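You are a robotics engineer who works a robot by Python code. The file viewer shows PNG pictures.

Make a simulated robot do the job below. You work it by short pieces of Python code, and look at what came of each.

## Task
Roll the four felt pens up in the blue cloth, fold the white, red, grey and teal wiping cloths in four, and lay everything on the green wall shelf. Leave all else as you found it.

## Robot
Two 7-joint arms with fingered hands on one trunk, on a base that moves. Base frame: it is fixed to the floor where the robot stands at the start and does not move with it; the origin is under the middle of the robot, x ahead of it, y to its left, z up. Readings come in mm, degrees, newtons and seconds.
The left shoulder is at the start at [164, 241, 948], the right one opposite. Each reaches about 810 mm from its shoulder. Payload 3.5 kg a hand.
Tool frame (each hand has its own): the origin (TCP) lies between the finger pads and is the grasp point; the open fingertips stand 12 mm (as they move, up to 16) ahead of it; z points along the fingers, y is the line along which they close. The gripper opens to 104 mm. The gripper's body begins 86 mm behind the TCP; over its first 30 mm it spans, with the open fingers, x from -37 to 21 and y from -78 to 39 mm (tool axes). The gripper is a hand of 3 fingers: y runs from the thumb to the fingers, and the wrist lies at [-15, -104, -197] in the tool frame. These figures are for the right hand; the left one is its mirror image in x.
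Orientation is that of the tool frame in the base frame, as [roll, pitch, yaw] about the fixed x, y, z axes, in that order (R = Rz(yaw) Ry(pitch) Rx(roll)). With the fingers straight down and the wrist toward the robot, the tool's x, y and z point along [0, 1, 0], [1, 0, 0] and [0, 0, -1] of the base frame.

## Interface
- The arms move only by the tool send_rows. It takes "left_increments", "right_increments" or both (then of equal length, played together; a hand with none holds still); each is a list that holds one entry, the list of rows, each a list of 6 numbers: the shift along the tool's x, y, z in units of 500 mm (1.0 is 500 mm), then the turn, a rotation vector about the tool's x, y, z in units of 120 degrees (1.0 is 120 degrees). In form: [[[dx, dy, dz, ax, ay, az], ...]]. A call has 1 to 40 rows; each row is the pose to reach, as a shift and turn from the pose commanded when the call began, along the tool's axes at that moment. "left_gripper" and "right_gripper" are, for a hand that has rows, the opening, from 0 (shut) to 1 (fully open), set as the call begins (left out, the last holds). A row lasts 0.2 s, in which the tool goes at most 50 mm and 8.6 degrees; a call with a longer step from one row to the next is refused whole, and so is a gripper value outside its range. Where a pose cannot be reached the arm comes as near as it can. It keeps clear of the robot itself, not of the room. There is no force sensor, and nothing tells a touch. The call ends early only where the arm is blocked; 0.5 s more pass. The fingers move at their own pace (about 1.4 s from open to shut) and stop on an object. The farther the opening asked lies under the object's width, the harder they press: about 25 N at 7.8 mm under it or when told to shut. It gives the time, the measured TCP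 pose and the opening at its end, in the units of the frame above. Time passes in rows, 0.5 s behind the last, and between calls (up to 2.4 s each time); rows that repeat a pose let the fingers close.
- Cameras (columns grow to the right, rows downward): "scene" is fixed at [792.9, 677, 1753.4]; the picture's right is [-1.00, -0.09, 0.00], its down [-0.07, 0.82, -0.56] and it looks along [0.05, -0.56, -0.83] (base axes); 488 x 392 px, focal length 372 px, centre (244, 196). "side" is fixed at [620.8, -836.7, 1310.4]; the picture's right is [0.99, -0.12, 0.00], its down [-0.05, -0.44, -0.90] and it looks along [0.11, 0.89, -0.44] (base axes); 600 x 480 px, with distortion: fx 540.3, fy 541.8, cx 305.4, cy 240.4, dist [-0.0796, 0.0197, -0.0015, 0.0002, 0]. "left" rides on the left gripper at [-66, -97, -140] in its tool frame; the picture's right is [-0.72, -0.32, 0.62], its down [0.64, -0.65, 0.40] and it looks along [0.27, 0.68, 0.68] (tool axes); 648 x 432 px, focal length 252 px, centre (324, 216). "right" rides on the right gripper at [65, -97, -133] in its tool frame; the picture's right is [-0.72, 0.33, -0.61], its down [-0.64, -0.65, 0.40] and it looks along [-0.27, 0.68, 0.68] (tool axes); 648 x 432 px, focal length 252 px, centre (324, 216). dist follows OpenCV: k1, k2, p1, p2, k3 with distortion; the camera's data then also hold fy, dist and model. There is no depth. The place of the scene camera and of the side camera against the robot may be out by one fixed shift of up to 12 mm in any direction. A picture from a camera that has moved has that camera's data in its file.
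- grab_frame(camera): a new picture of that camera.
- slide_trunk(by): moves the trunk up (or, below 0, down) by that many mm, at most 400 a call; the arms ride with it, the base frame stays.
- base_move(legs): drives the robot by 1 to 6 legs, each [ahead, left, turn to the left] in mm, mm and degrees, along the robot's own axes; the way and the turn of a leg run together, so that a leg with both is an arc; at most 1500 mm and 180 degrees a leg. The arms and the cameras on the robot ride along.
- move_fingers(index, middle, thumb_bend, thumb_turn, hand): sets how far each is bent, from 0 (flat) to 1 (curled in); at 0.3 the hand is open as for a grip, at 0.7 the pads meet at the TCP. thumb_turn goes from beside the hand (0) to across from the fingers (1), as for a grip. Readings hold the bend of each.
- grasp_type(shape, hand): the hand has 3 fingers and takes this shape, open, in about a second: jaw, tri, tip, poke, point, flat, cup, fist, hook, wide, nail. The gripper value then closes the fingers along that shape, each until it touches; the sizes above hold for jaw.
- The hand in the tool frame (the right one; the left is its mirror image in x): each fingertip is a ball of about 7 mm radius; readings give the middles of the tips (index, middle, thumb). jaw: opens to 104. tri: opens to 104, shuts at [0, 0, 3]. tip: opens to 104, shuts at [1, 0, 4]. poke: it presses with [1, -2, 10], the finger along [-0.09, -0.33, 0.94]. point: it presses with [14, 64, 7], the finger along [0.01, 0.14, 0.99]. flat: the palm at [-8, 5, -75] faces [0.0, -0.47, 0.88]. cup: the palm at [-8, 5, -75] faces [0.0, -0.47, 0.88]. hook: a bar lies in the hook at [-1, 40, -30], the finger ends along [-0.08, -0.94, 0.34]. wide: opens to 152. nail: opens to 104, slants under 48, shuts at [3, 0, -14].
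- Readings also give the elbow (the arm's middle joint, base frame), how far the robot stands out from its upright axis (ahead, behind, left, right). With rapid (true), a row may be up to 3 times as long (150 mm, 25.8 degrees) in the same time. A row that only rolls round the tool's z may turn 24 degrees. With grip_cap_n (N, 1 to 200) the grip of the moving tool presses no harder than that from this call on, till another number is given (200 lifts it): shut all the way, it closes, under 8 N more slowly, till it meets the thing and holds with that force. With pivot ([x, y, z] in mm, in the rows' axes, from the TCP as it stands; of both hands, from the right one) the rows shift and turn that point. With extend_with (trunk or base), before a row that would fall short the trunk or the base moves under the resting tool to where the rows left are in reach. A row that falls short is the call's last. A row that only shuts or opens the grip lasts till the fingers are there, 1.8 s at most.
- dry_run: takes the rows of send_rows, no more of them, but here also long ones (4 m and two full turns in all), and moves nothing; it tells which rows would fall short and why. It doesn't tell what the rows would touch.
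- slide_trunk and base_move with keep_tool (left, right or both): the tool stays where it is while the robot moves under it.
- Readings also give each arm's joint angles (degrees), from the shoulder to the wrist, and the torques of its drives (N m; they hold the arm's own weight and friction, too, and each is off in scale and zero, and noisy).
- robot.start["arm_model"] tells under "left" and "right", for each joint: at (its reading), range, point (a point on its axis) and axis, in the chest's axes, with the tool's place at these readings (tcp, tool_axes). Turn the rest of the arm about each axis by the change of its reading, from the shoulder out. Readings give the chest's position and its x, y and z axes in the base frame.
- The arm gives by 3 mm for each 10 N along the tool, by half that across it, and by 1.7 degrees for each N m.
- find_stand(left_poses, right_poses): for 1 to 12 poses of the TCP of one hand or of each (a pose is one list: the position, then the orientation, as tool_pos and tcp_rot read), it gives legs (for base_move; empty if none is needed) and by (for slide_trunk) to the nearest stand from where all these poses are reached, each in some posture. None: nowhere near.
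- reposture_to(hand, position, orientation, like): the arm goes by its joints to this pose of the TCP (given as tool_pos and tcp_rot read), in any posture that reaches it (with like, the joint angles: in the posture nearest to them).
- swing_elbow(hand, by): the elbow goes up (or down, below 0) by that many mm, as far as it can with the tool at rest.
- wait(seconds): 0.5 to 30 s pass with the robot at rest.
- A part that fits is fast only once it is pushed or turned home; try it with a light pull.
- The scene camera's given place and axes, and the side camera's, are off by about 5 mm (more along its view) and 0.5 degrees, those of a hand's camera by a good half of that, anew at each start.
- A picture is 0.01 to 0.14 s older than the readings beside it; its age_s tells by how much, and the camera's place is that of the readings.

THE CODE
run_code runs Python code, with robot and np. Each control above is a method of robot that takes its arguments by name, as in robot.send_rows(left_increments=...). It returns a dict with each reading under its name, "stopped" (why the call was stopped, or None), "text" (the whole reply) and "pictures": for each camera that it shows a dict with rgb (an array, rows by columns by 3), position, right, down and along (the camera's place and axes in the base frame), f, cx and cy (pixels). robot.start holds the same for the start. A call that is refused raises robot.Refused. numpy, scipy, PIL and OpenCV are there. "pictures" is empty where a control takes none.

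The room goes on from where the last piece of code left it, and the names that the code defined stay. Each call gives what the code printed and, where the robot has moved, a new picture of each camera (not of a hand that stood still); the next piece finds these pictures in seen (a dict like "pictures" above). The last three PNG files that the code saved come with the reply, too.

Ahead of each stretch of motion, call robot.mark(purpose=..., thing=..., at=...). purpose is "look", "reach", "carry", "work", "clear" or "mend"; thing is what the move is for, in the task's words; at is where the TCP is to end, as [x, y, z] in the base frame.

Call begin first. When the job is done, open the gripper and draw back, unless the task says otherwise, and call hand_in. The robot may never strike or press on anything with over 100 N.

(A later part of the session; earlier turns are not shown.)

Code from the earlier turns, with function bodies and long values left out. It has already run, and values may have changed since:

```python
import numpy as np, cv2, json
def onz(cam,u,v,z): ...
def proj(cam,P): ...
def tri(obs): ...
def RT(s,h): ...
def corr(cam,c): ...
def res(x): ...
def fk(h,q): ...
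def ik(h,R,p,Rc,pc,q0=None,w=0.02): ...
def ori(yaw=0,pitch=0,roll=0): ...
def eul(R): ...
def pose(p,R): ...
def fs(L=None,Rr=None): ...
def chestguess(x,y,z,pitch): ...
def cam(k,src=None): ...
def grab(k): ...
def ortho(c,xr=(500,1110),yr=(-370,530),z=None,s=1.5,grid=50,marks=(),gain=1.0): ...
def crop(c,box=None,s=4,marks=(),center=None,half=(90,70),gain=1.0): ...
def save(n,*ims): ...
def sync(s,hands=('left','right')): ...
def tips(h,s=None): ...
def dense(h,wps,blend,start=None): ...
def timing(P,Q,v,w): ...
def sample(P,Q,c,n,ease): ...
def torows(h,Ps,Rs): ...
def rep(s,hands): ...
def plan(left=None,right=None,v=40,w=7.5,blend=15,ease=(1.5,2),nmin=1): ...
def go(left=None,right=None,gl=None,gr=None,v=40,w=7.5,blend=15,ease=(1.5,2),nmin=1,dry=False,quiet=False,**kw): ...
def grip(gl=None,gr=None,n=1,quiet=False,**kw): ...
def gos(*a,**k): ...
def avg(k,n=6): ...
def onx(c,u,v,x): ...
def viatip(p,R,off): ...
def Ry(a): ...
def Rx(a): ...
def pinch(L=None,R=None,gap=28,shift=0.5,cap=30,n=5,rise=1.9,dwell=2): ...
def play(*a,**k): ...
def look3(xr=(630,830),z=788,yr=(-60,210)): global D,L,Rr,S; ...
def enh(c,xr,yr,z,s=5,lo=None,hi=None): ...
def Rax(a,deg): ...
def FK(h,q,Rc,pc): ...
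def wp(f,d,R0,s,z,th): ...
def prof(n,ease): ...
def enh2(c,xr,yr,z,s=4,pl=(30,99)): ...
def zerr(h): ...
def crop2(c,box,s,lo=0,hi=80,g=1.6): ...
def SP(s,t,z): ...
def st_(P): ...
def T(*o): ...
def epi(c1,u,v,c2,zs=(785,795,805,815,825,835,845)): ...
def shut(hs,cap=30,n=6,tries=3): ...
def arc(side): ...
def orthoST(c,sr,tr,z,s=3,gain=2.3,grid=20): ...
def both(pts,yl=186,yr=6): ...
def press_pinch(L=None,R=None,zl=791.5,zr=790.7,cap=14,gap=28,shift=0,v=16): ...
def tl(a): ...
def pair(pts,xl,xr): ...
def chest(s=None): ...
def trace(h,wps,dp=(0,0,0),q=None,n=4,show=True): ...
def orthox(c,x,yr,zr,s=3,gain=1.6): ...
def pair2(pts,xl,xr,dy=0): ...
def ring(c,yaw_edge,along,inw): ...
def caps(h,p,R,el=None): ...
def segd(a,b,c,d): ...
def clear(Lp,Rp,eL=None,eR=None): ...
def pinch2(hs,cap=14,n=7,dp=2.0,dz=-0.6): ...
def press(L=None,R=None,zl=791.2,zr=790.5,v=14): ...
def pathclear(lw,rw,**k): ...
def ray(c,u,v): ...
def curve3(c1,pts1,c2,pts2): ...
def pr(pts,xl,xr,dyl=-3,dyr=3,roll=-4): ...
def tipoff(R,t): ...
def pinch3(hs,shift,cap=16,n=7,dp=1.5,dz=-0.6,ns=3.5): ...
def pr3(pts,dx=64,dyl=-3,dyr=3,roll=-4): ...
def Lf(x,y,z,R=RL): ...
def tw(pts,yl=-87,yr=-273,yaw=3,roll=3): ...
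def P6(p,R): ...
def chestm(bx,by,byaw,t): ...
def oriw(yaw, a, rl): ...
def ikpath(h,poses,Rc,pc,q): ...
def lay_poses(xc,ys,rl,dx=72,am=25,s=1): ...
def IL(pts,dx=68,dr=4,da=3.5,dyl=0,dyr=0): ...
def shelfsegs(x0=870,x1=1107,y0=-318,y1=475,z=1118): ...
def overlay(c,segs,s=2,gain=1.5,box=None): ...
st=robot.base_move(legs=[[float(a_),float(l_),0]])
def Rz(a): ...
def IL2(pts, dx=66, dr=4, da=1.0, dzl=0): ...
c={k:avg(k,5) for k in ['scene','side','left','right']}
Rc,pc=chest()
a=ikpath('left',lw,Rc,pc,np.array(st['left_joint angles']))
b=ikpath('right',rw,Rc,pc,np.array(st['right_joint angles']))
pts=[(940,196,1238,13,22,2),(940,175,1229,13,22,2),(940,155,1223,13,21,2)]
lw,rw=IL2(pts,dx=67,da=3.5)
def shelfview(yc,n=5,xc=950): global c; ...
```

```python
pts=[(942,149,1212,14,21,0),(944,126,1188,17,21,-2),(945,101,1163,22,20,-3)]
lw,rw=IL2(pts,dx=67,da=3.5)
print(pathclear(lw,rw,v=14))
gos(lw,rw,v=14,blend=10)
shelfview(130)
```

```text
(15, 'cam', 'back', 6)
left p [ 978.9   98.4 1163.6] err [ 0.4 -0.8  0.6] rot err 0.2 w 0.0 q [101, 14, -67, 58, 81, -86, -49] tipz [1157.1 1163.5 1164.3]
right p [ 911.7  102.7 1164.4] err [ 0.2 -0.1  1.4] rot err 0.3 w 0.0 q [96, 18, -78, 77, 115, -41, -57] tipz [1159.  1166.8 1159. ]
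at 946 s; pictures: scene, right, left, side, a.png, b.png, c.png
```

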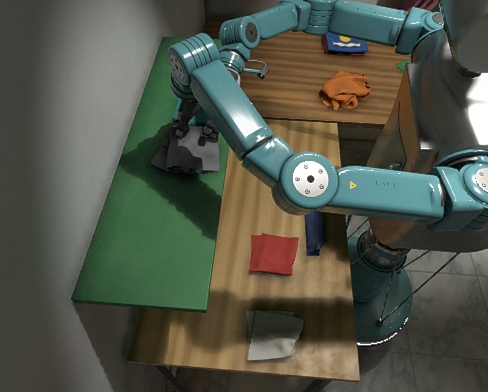

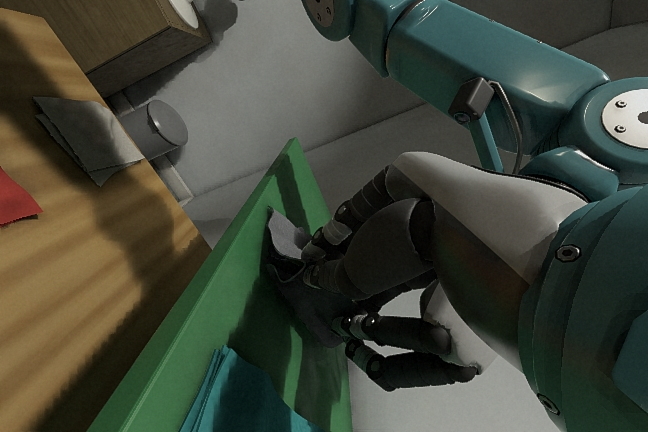

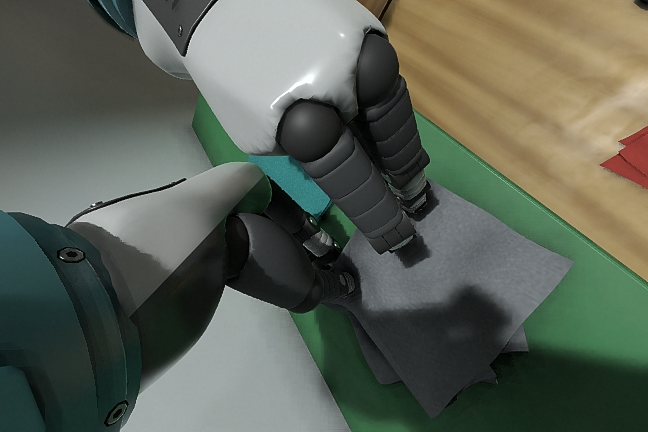

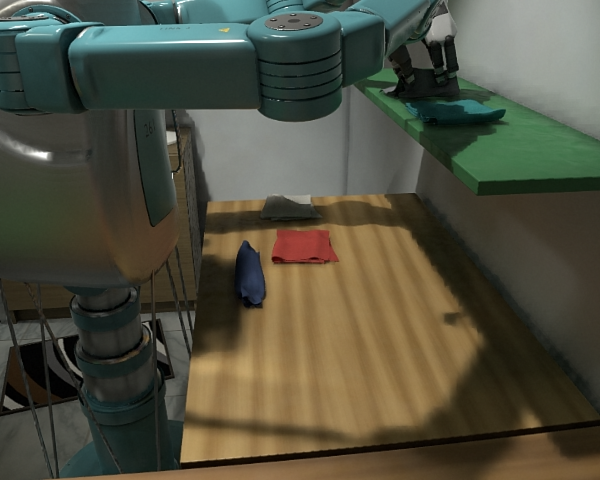

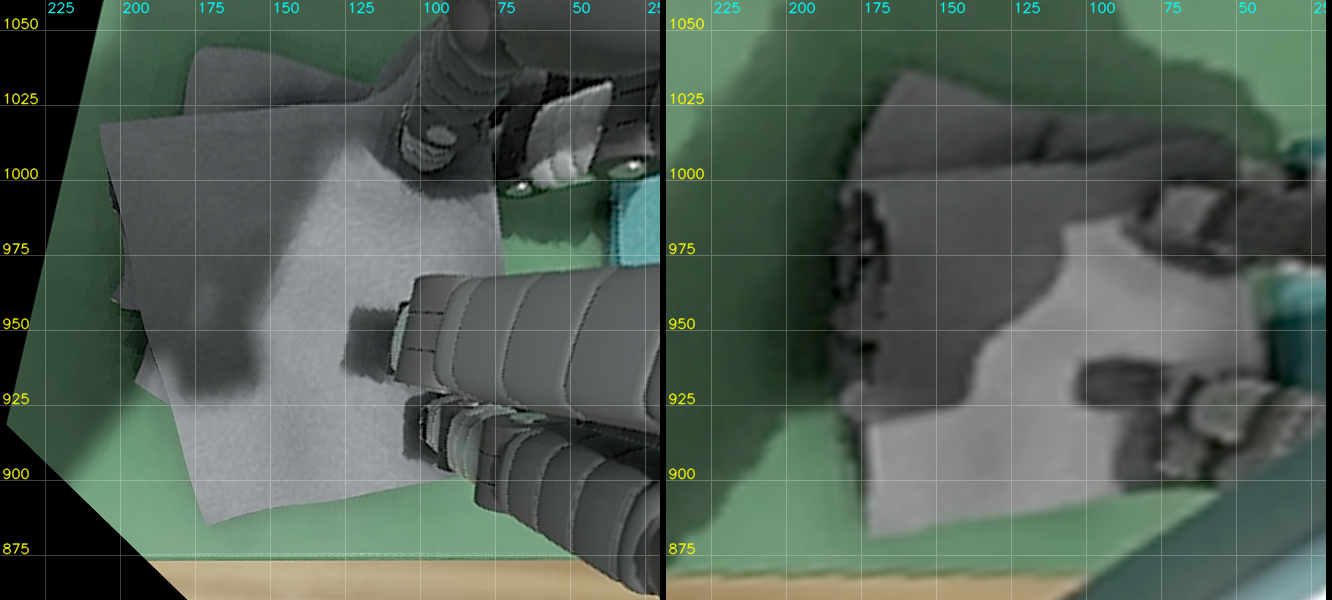

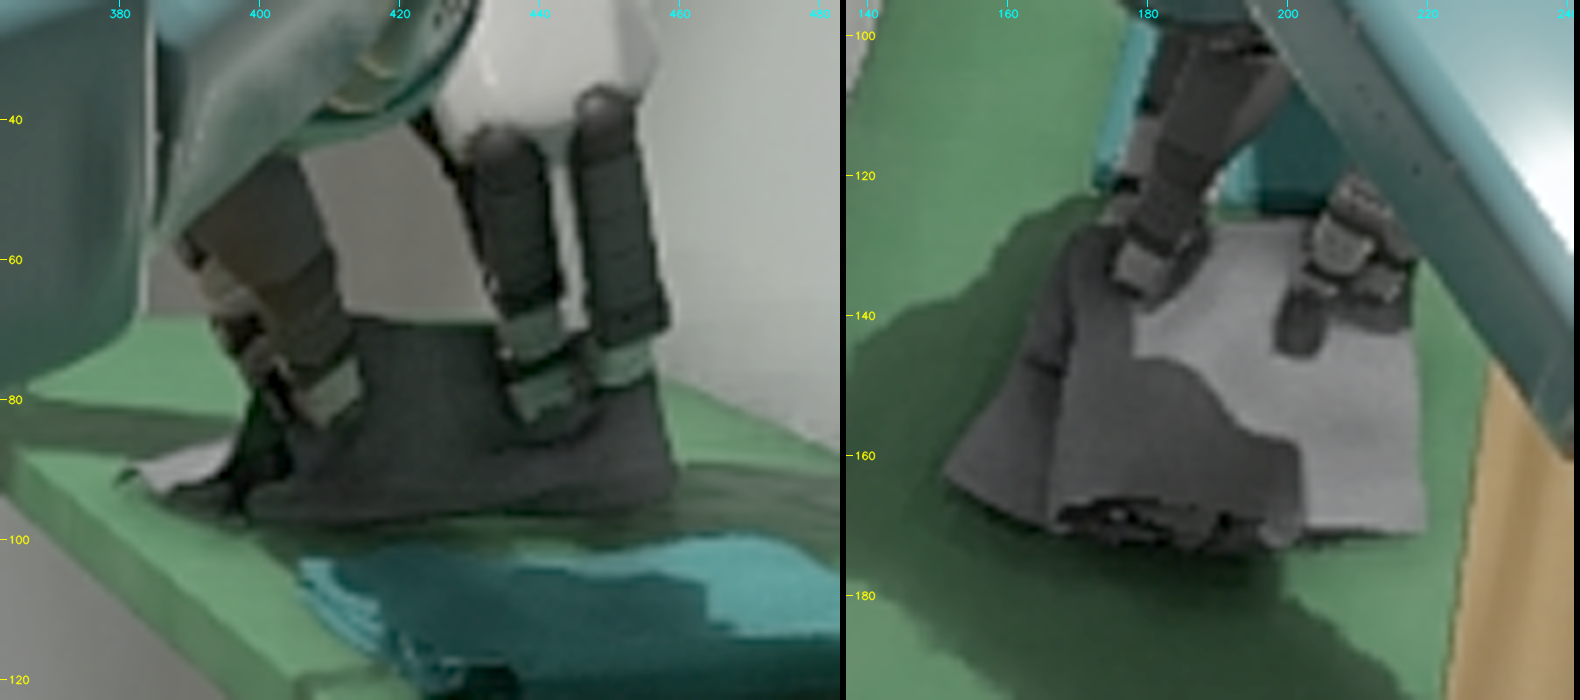

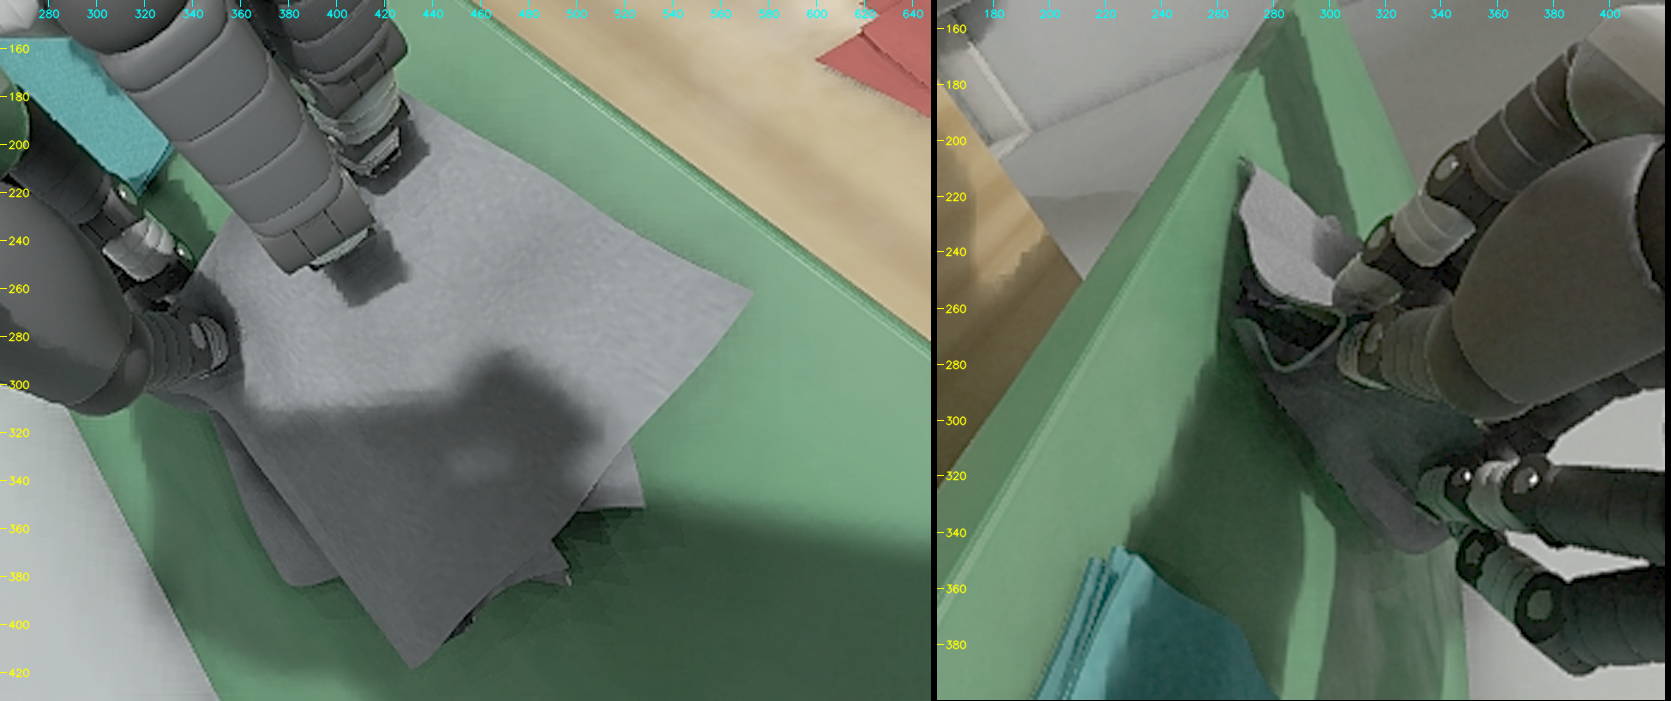

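```python
pts=[(946,86,1149,26,20,-4),(946,78,1142,28,20,-5)]
lw,rw=IL2(pts,dx=67,da=3.5)
print(pathclear(lw,rw,v=10))
gos(lw,rw,v=10,blend=5)
robot.mark(purpose="clear",thing="grey wiping cloth",at=[950,90,1190])
lw,rw=IL2([(946,76,1146,27,20,-5),(946,72,1151,26,20,-5)],dx=67,da=3.5)
gos(lw,rw,gl=26,gr=26,v=4,ease=(0.01,1),nmin=3)
lw,rw=IL2([(946,70,1170,18,20,-4),(940,85,1205,8,20,0)],dx=68,da=3.5)
gos(lw,rw,v=20)
shelfview(125)
```

```text
(13, 'cam', 'back', 2)
left p [ 979.7   74.8 1142.6] err [ 0.3 -0.3  0.6] rot err 0.2 w 0.0 q [101, 8, -70, 53, 77, -86, -48] tipz [1136.  1142.3 1144.5]
right p [ 913.    80.1 1142.5] err [ 0.4 -0.8  0.5] rot err 0.3 w 0.0 q [88, 22, -73, 79, 118, -40, -65] tipz [1137.1 1145.4 1136.3]
left p [ 979.8   69.7 1149.9] err [ 0.4 -0.3  0.3] rot err 0.3 w 25.8 q [101, 7, -69, 53, 78, -86, -49] tipz [1137.4 1143.  1155.6]
right p [ 912.8   75.6 1149.8] err [ 0.2 -0.2  0.2] rot err 0.2 w 25.8 q [90, 23, -74, 80, 116, -40, -62] tipz [1153.5 1160.8 1137.6]
left p [ 974.5   83.9 1205.3] err [ 0.5 -1.1  0.3] rot err 0.3 w 24.9 q [101, 17, -60, 59, 88, -83, -50] tipz [1198.7 1203.9 1204.2]
right p [ 906.    83.3 1205. ] err [-0.  -1.7  0. ] rot err 0.1 w 25.8 q [109, 15, -83, 74, 113, -52, -48] tipz [1202.7 1209.8 1198.6]
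at 950 s; pictures: scene, right, left, side, a.png, b.png, c.png
```

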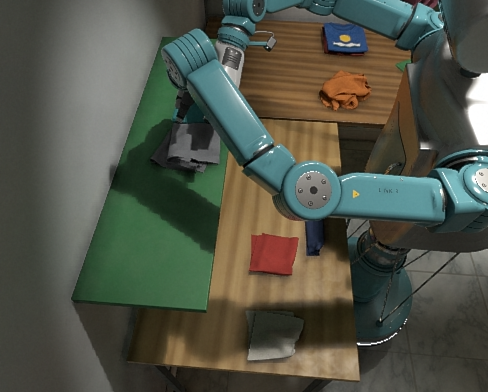

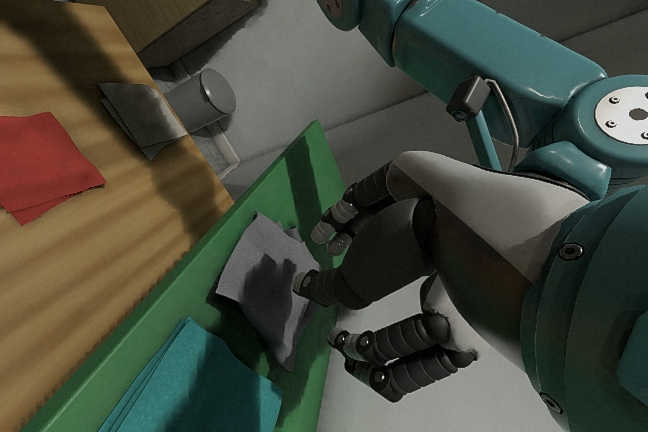

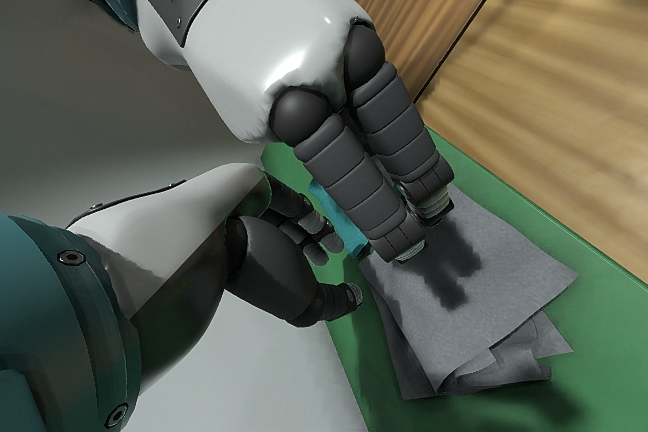

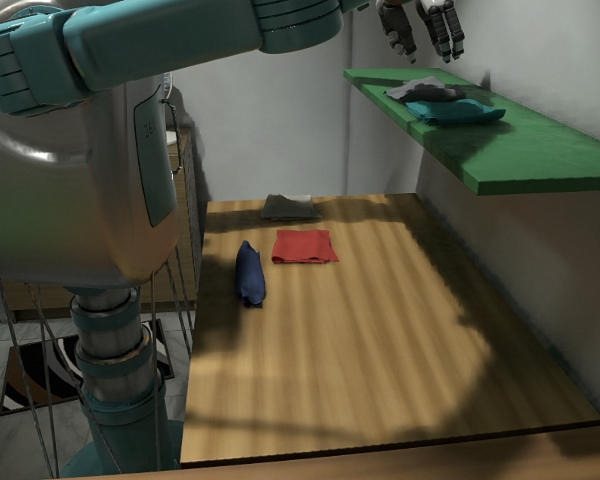

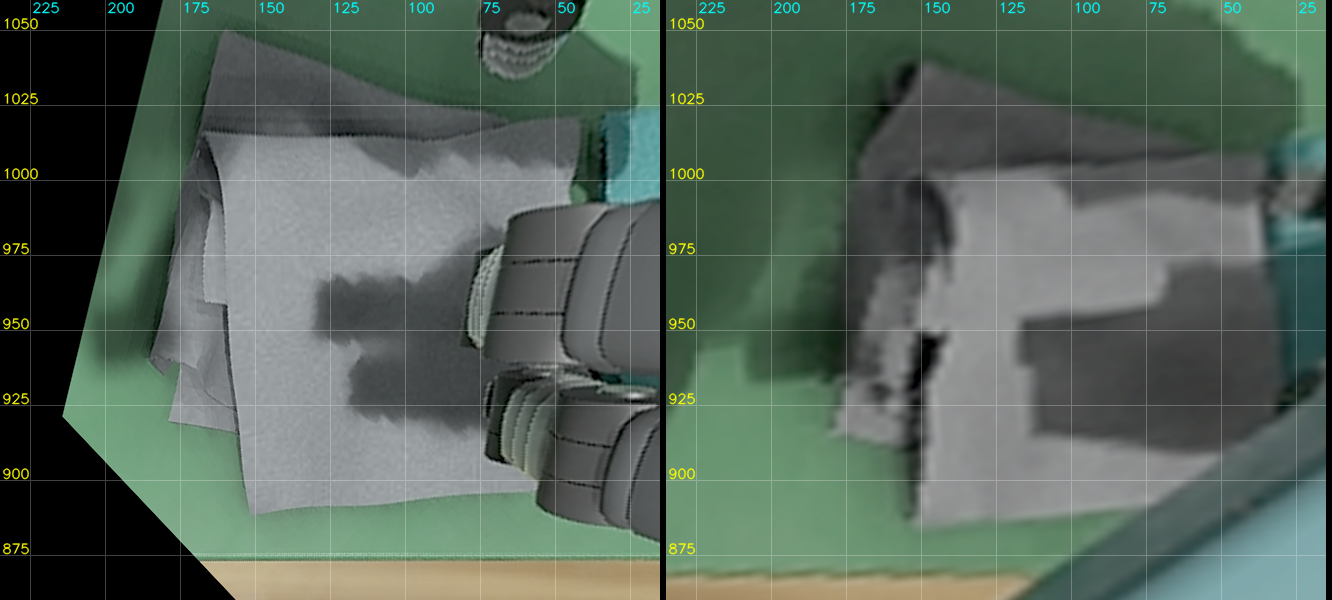

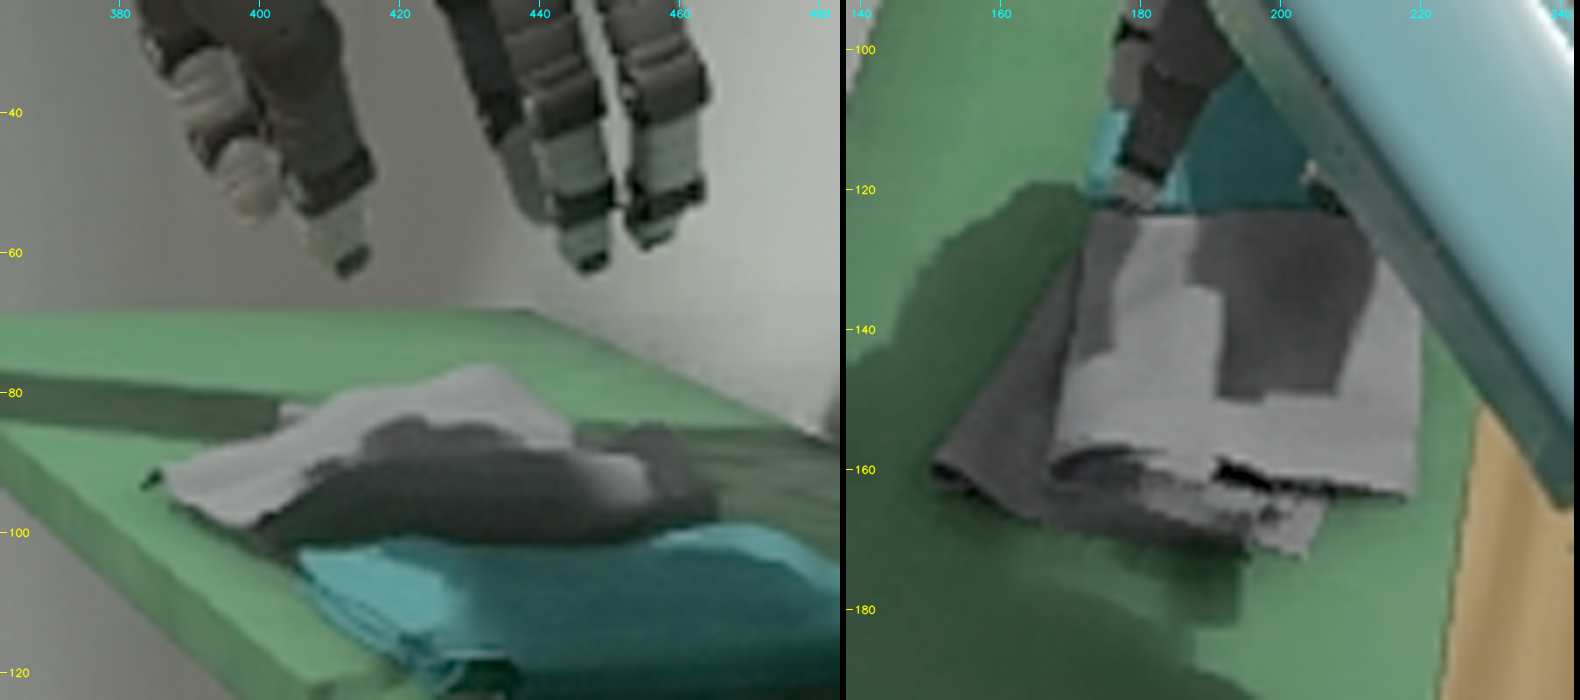

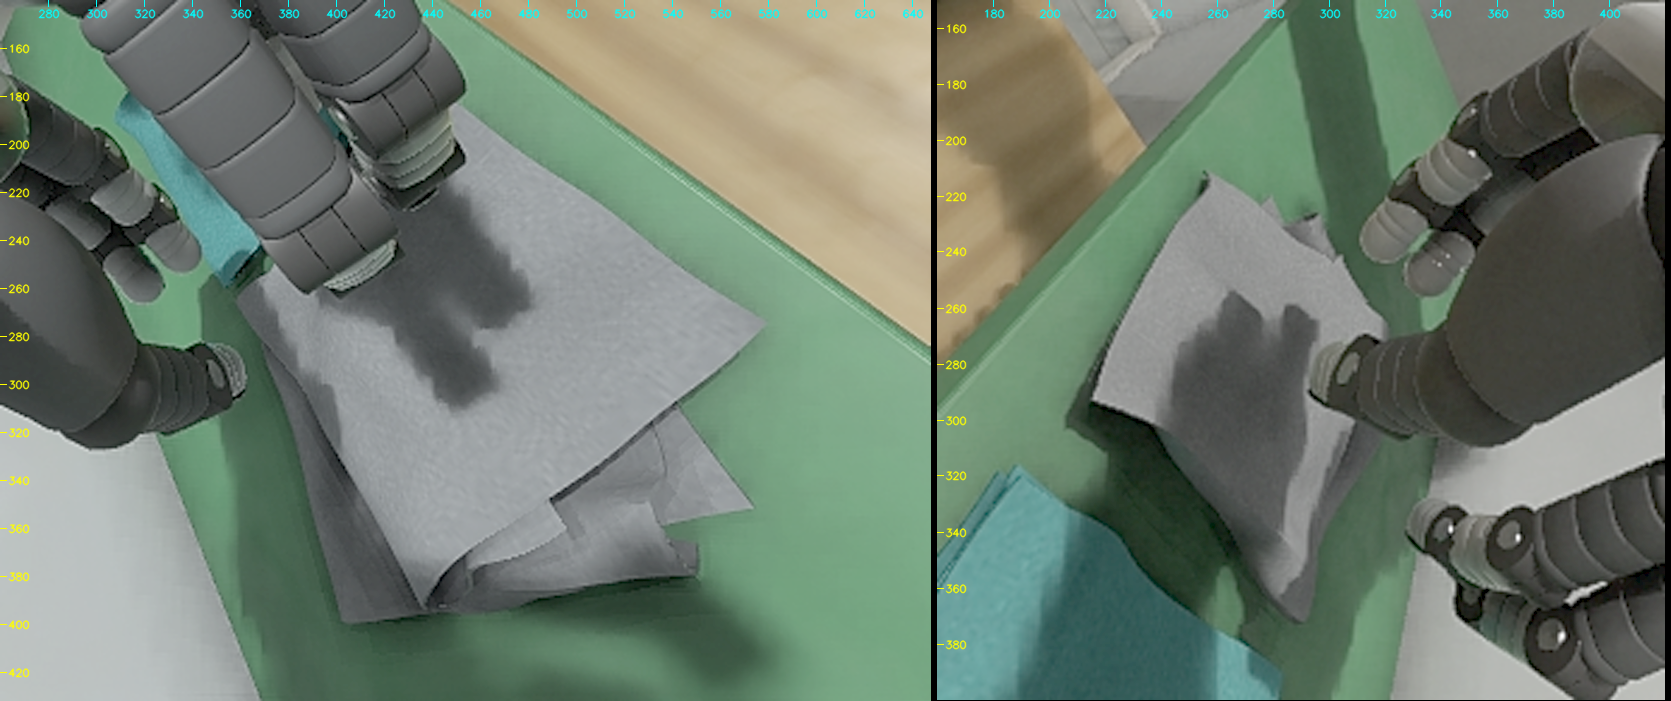

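```python
c={k:avg(k,10) for k in ['scene','side','left','right']}
save('a',crop(c['left'],box=(380,260,600,420),s=7,gain=2.0))
save('b',crop(c['scene'],box=(145,118,230,180),s=14,gain=1.7))
save('c',crop(c['right'],box=(195,195,335,385),s=5.5,gain=2.6))
```

```text
at 950 s; pictures: a.png, b.png, c.png
```

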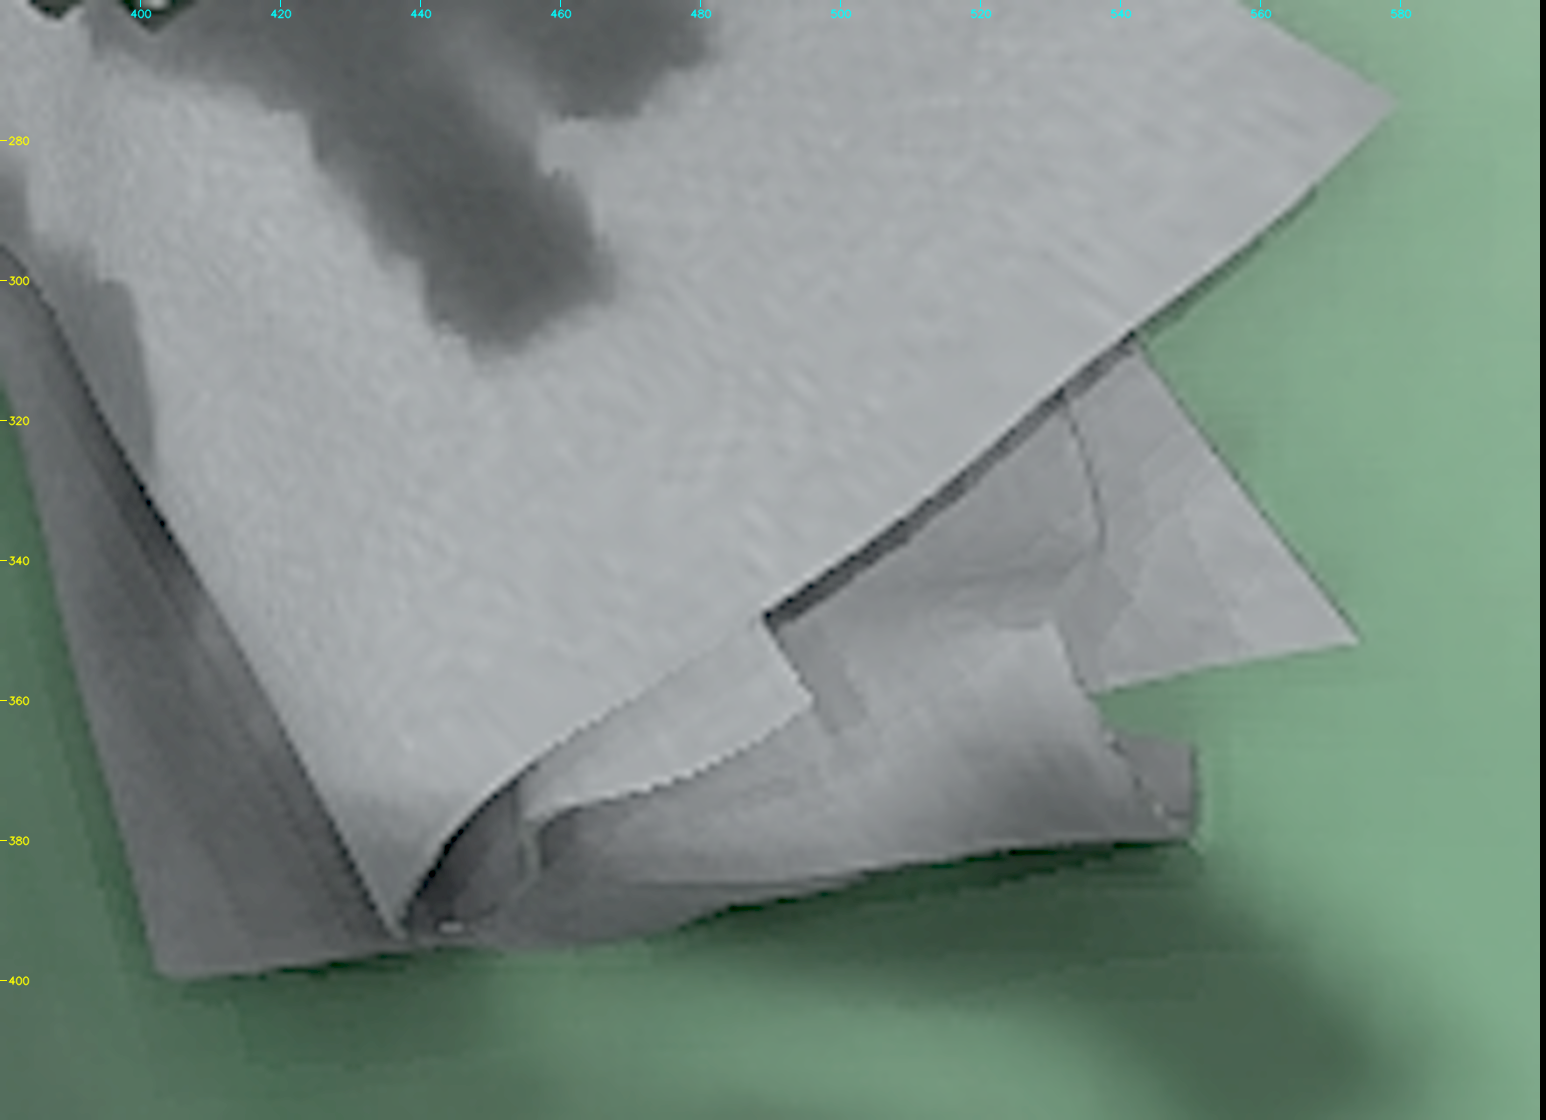

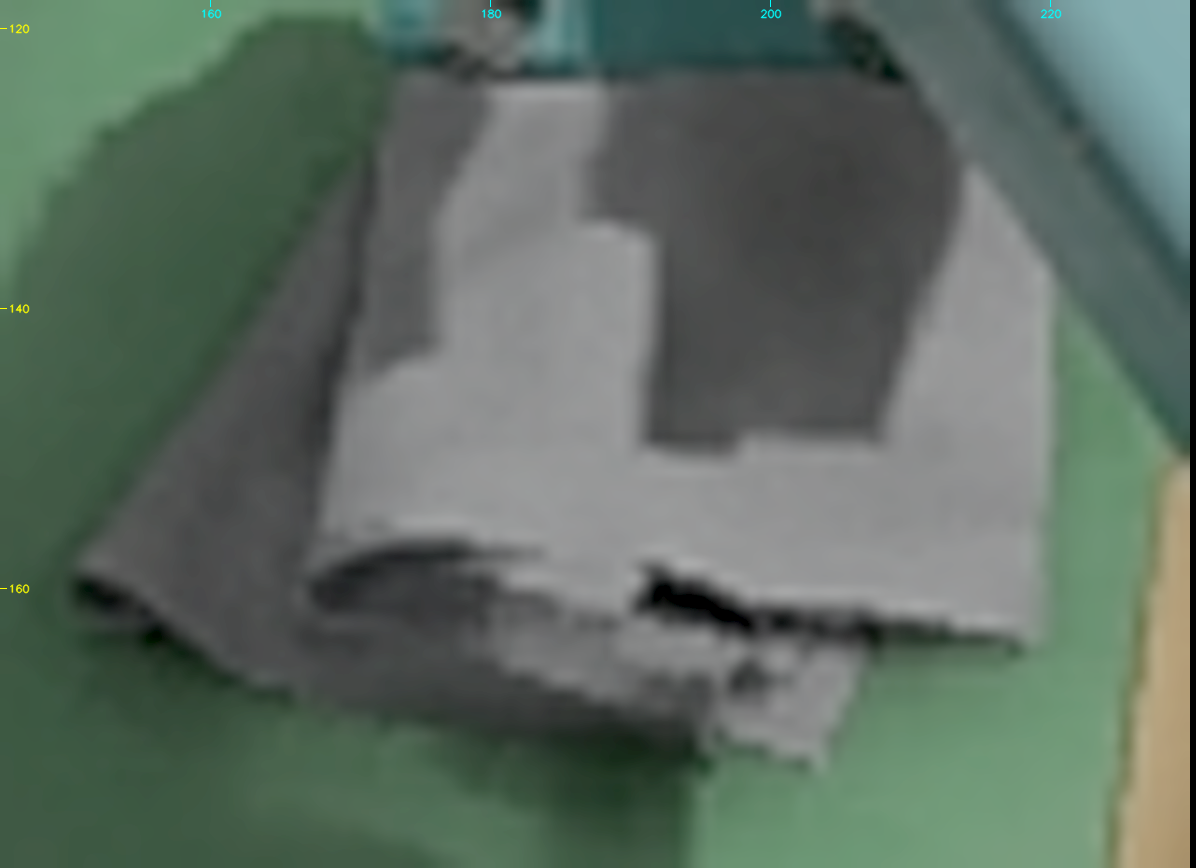

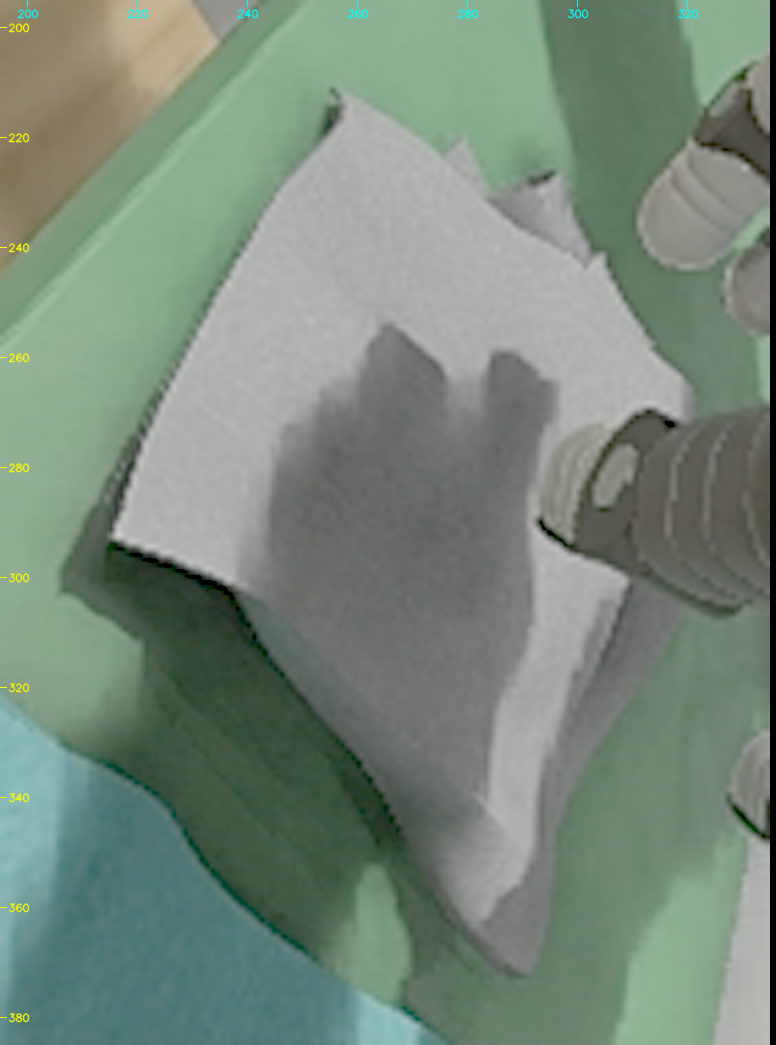

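```python
robot.mark(purpose="mend",thing="grey wiping cloth",at=[902,121,1131])
RRs=oriw(90,1,11)
lw=[((965,190,1215),oriw(-90,0,18)),((860,300,1215),oriw(-70,0,10))]
rw=[((900,85,1200),oriw(90,8,20)),((902,121,1150),RRs)]
pcq=pathclear(lw,rw,v=25); print(pcq); assert pcq[0]>=8
go(lw,rw,dry=True,v=25)
gos(lw,rw,v=25,gr=29)
c={k:avg(k,6) for k in ['scene','side','right']}
mk=[(p[0],p[1],1122) for p in tips('right')]; print(tips('right'))
save('a',ortho(c['right'],(860,1000),(30,200),z=1122,s=4,gain=2,grid=25,marks=mk),ortho(c['scene'],(860,1000),(30,200),z=1122,s=4,gain=1.6,grid=25,marks=mk))
save('c',crop(c['right'],box=(200,150,420,370),s=4,gain=2.2),crop(c['side'],center=(910,120,1135),half=(40,35),s=10,gain=1.6))
```

```text
(14, 'back', 'back', 3)
dry 12 ok
left p [ 860.8  299.2 1215.1] err [ 0.8 -0.8  0.1] rot err 0.2 w 24.9 q [90, 59, -47, 95, 103, -88, -30] tipz [1211.8 1214.3 1211.1]
right p [ 901.9  120.1 1150. ] err [-0.1 -0.9 -0. ] rot err 0.1 w 28.0 q [108, -1, -86, 54, 115, -64, -45] tipz [1145.6 1148.7 1146.2]
[[ 896.3  142.5 1145.6]
 [ 913.7  140.9 1148.7]
 [ 902.9   98.6 1146.2]]
at 953 s; pictures: scene, right, left, side, a.png, c.png
```

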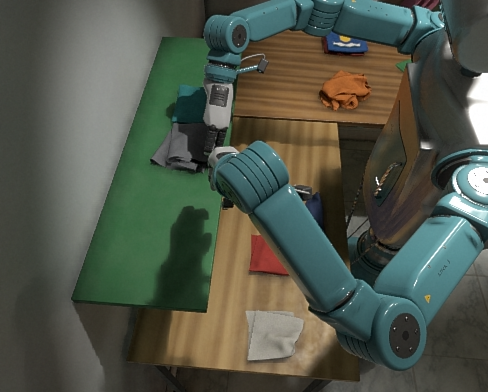

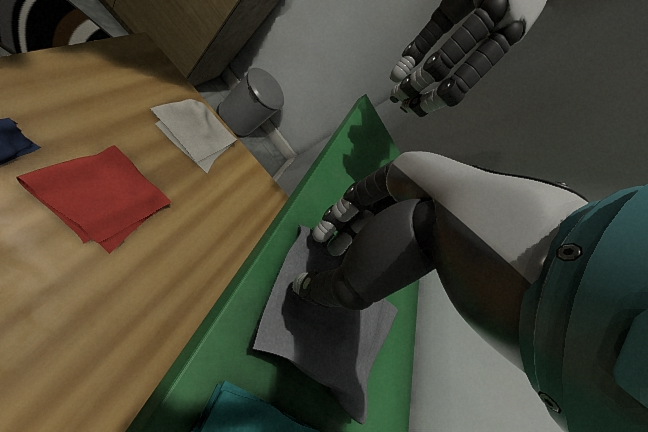

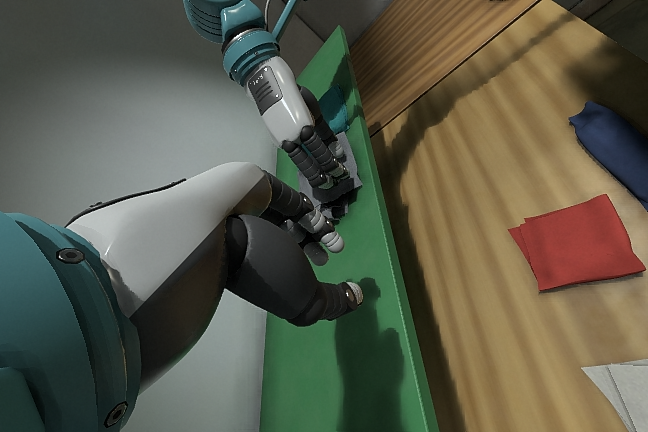

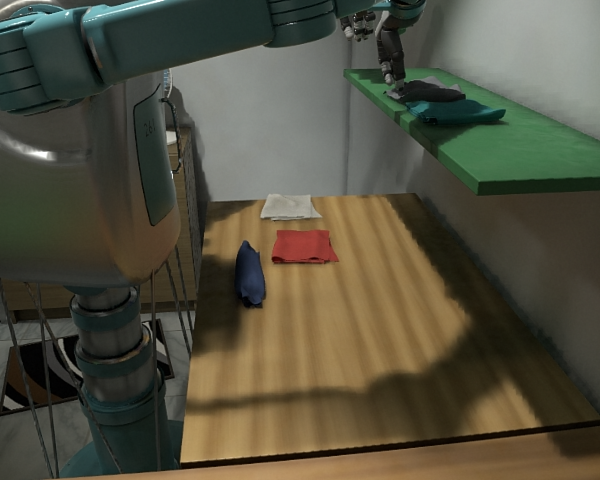

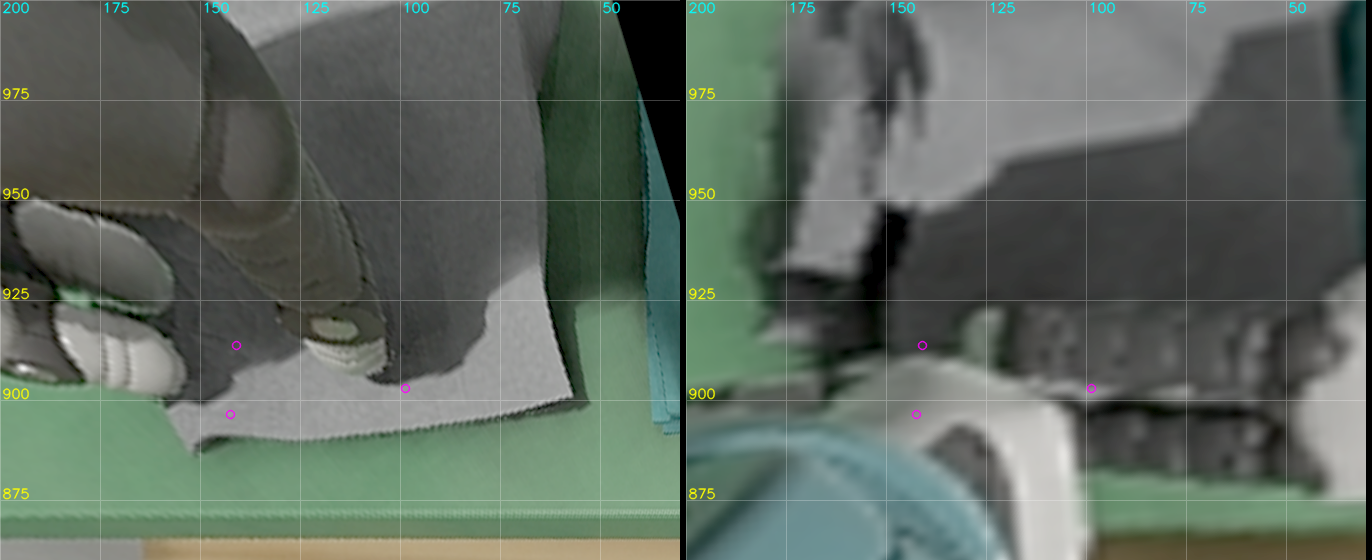

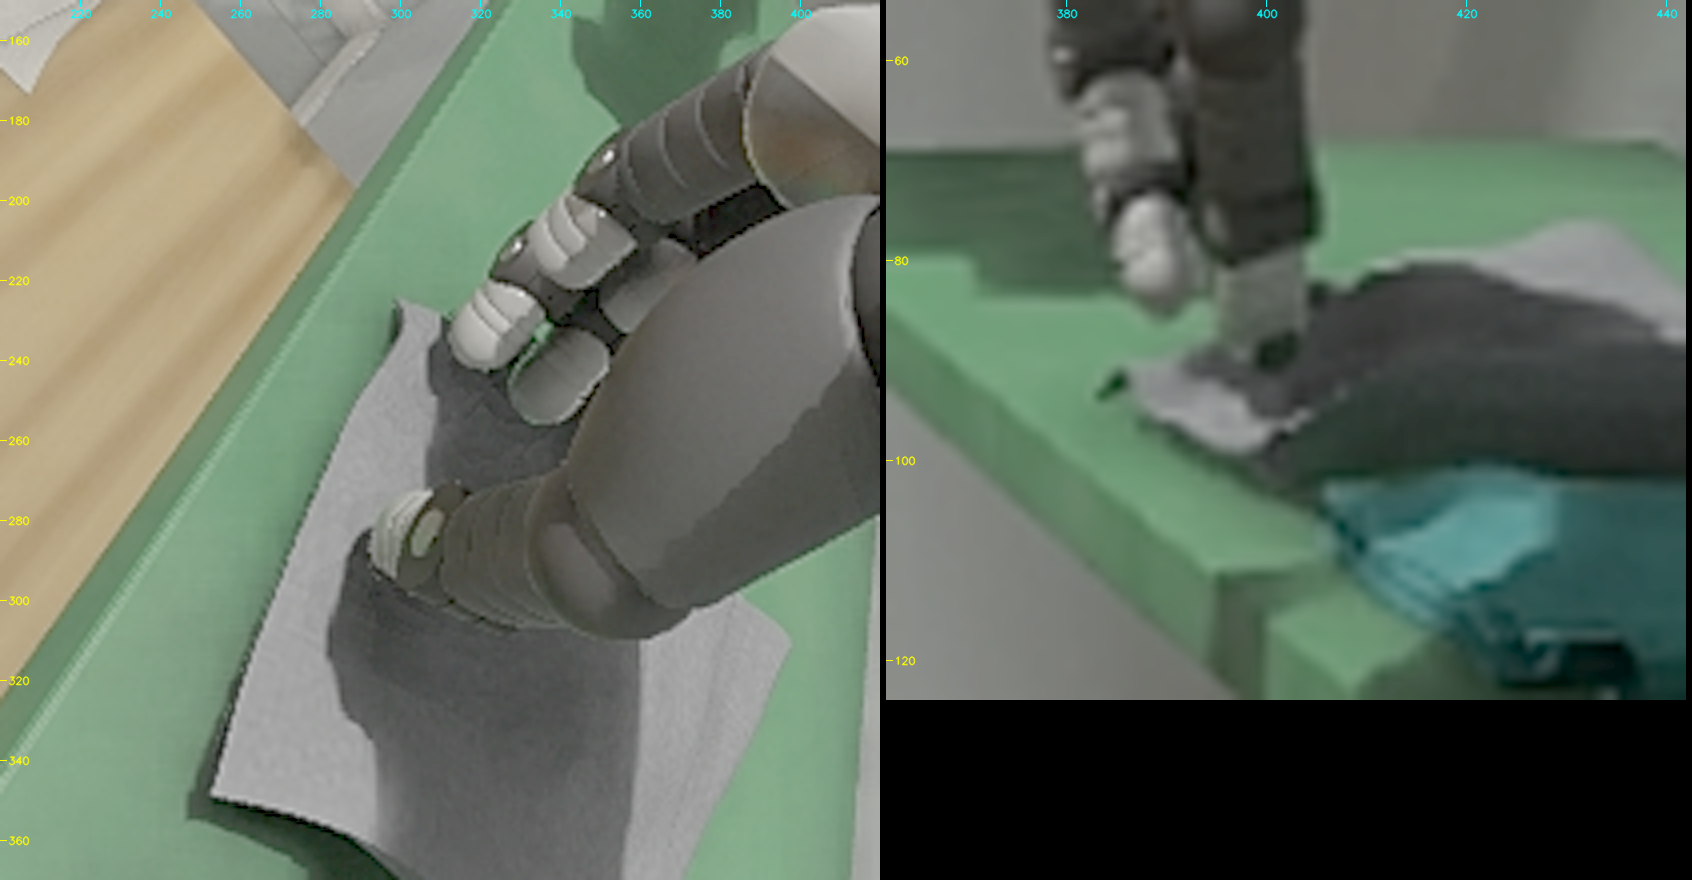

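```python
def touchdown(hands,poses,z0,zmin,want=1.8,step=2.5):
    # poses: {h:((x,y),R)}; lower until the z error shows the wanted press
    z={h:z0[h] for h in hands}
    for it in range(6):
        gos(*[[((poses[h][0][0],poses[h][0][1],z[h]),poses[h][1])] if h in hands else None for h in ('left','right')],v=8,quiet=True)
        e={h:zerr(h) for h in hands}; print({h:(z[h],round(float(e[h]),1),np.round(tips(h)[:,2],1).tolist()) for h in hands})
        if all(e[h]>=want-0.6 for h in hands): break
        for h in hands:
            if e[h]<want-0.6: z[h]=max(zmin,z[h]-(step if e[h]<0.8 else (want-e[h])*1.3))
    return z
z=touchdown(['right'],{'right':((902.5,122),RRs)},{'right':1131.5},1124)
c={k:avg(k,6) for k in ['side','right']}
save('c',crop(c['right'],box=(200,150,420,370),s=4,gain=2.2),crop(c['side'],center=(910,120,1135),half=(40,35),s=10,gain=1.6))
```

```text
{'right': (1131.5, 2.4, [1129.5, 1132.6, 1130.1])}
at 954 s; pictures: scene, right, side, c.png
```

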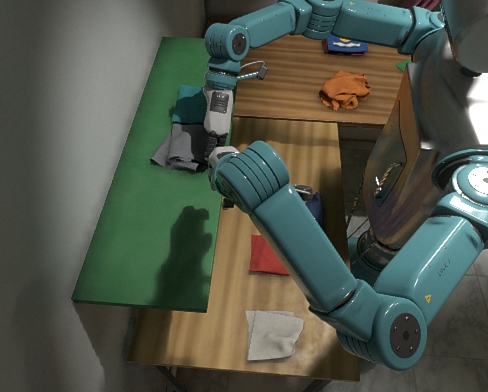

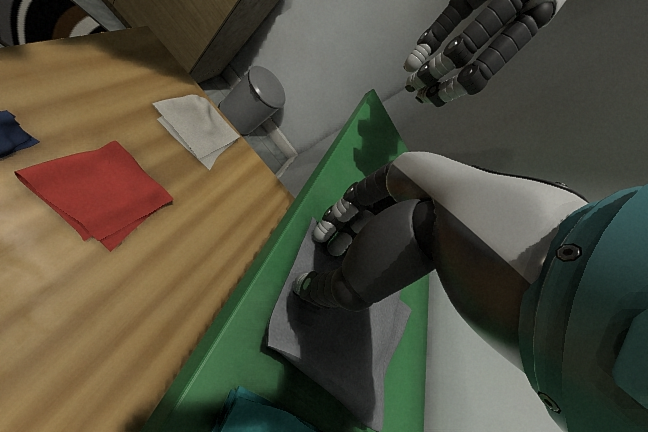

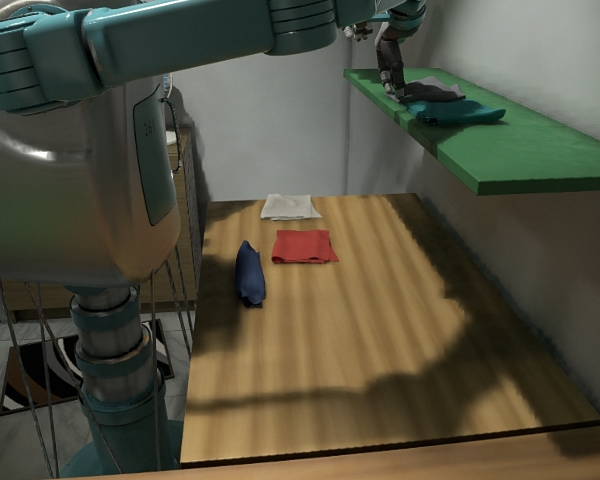

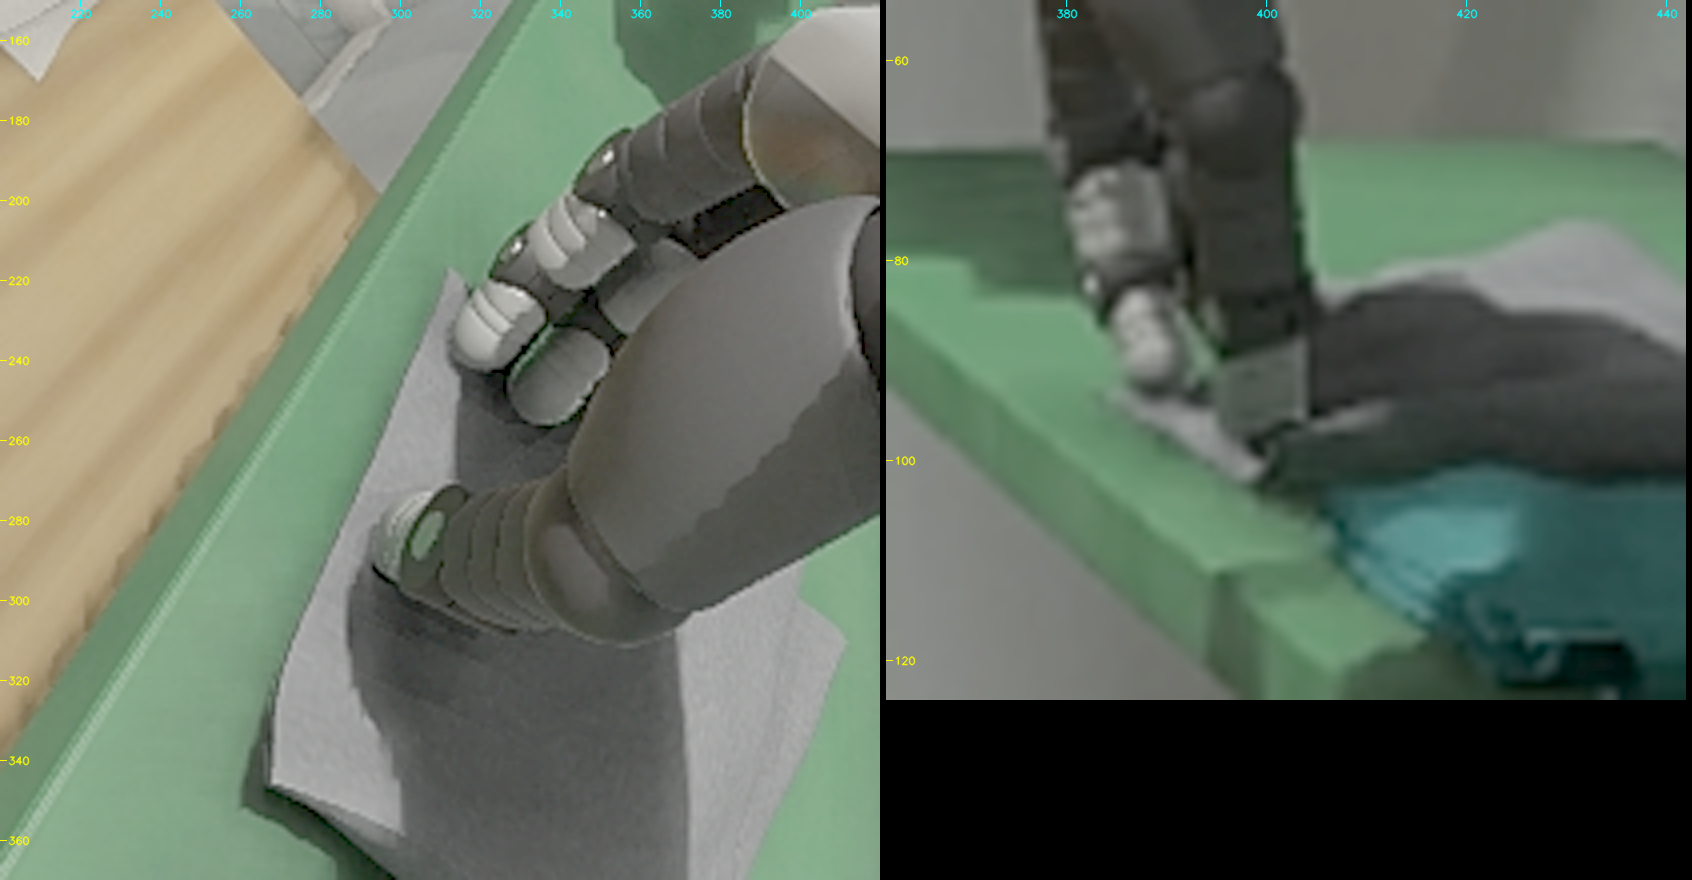

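```python
pinch3(['right'],{'right':(0,-13,0)},cap=14,dp=0,dz=-0.3,ns=2.6)
gos(None,[((900,98,1175),oriw(90,1,13))],v=12)
c={k:avg(k,6) for k in ['scene','side','left','right']}
save('c',crop(c['right'],box=(180,150,420,400),s=3.6,gain=2.2),crop(c['side'],center=(925,110,1150),half=(45,40),s=10,gain=1.6))
save('b',crop(c['left'],box=(280,120,400,250),s=7,gain=2.2),crop(c['scene'],box=(145,105,235,185),s=10,gain=1.7))
```

```text
[('right', 0.0, 2.7, [[4.5, -0.1, 3.0], [-11.3, 2.7, 5.1], [-0.3, -5.3, 3.8]])]
right p [ 900.2   96.9 1175.7] err [ 0.2 -1.1  0.7] rot err 0.4 w 0.0 q [110, 4, -85, 59, 115, -65, -44] tipz [1171.1 1173.3 1173.2]
at 957 s; pictures: scene, right, side, c.png, b.png
```

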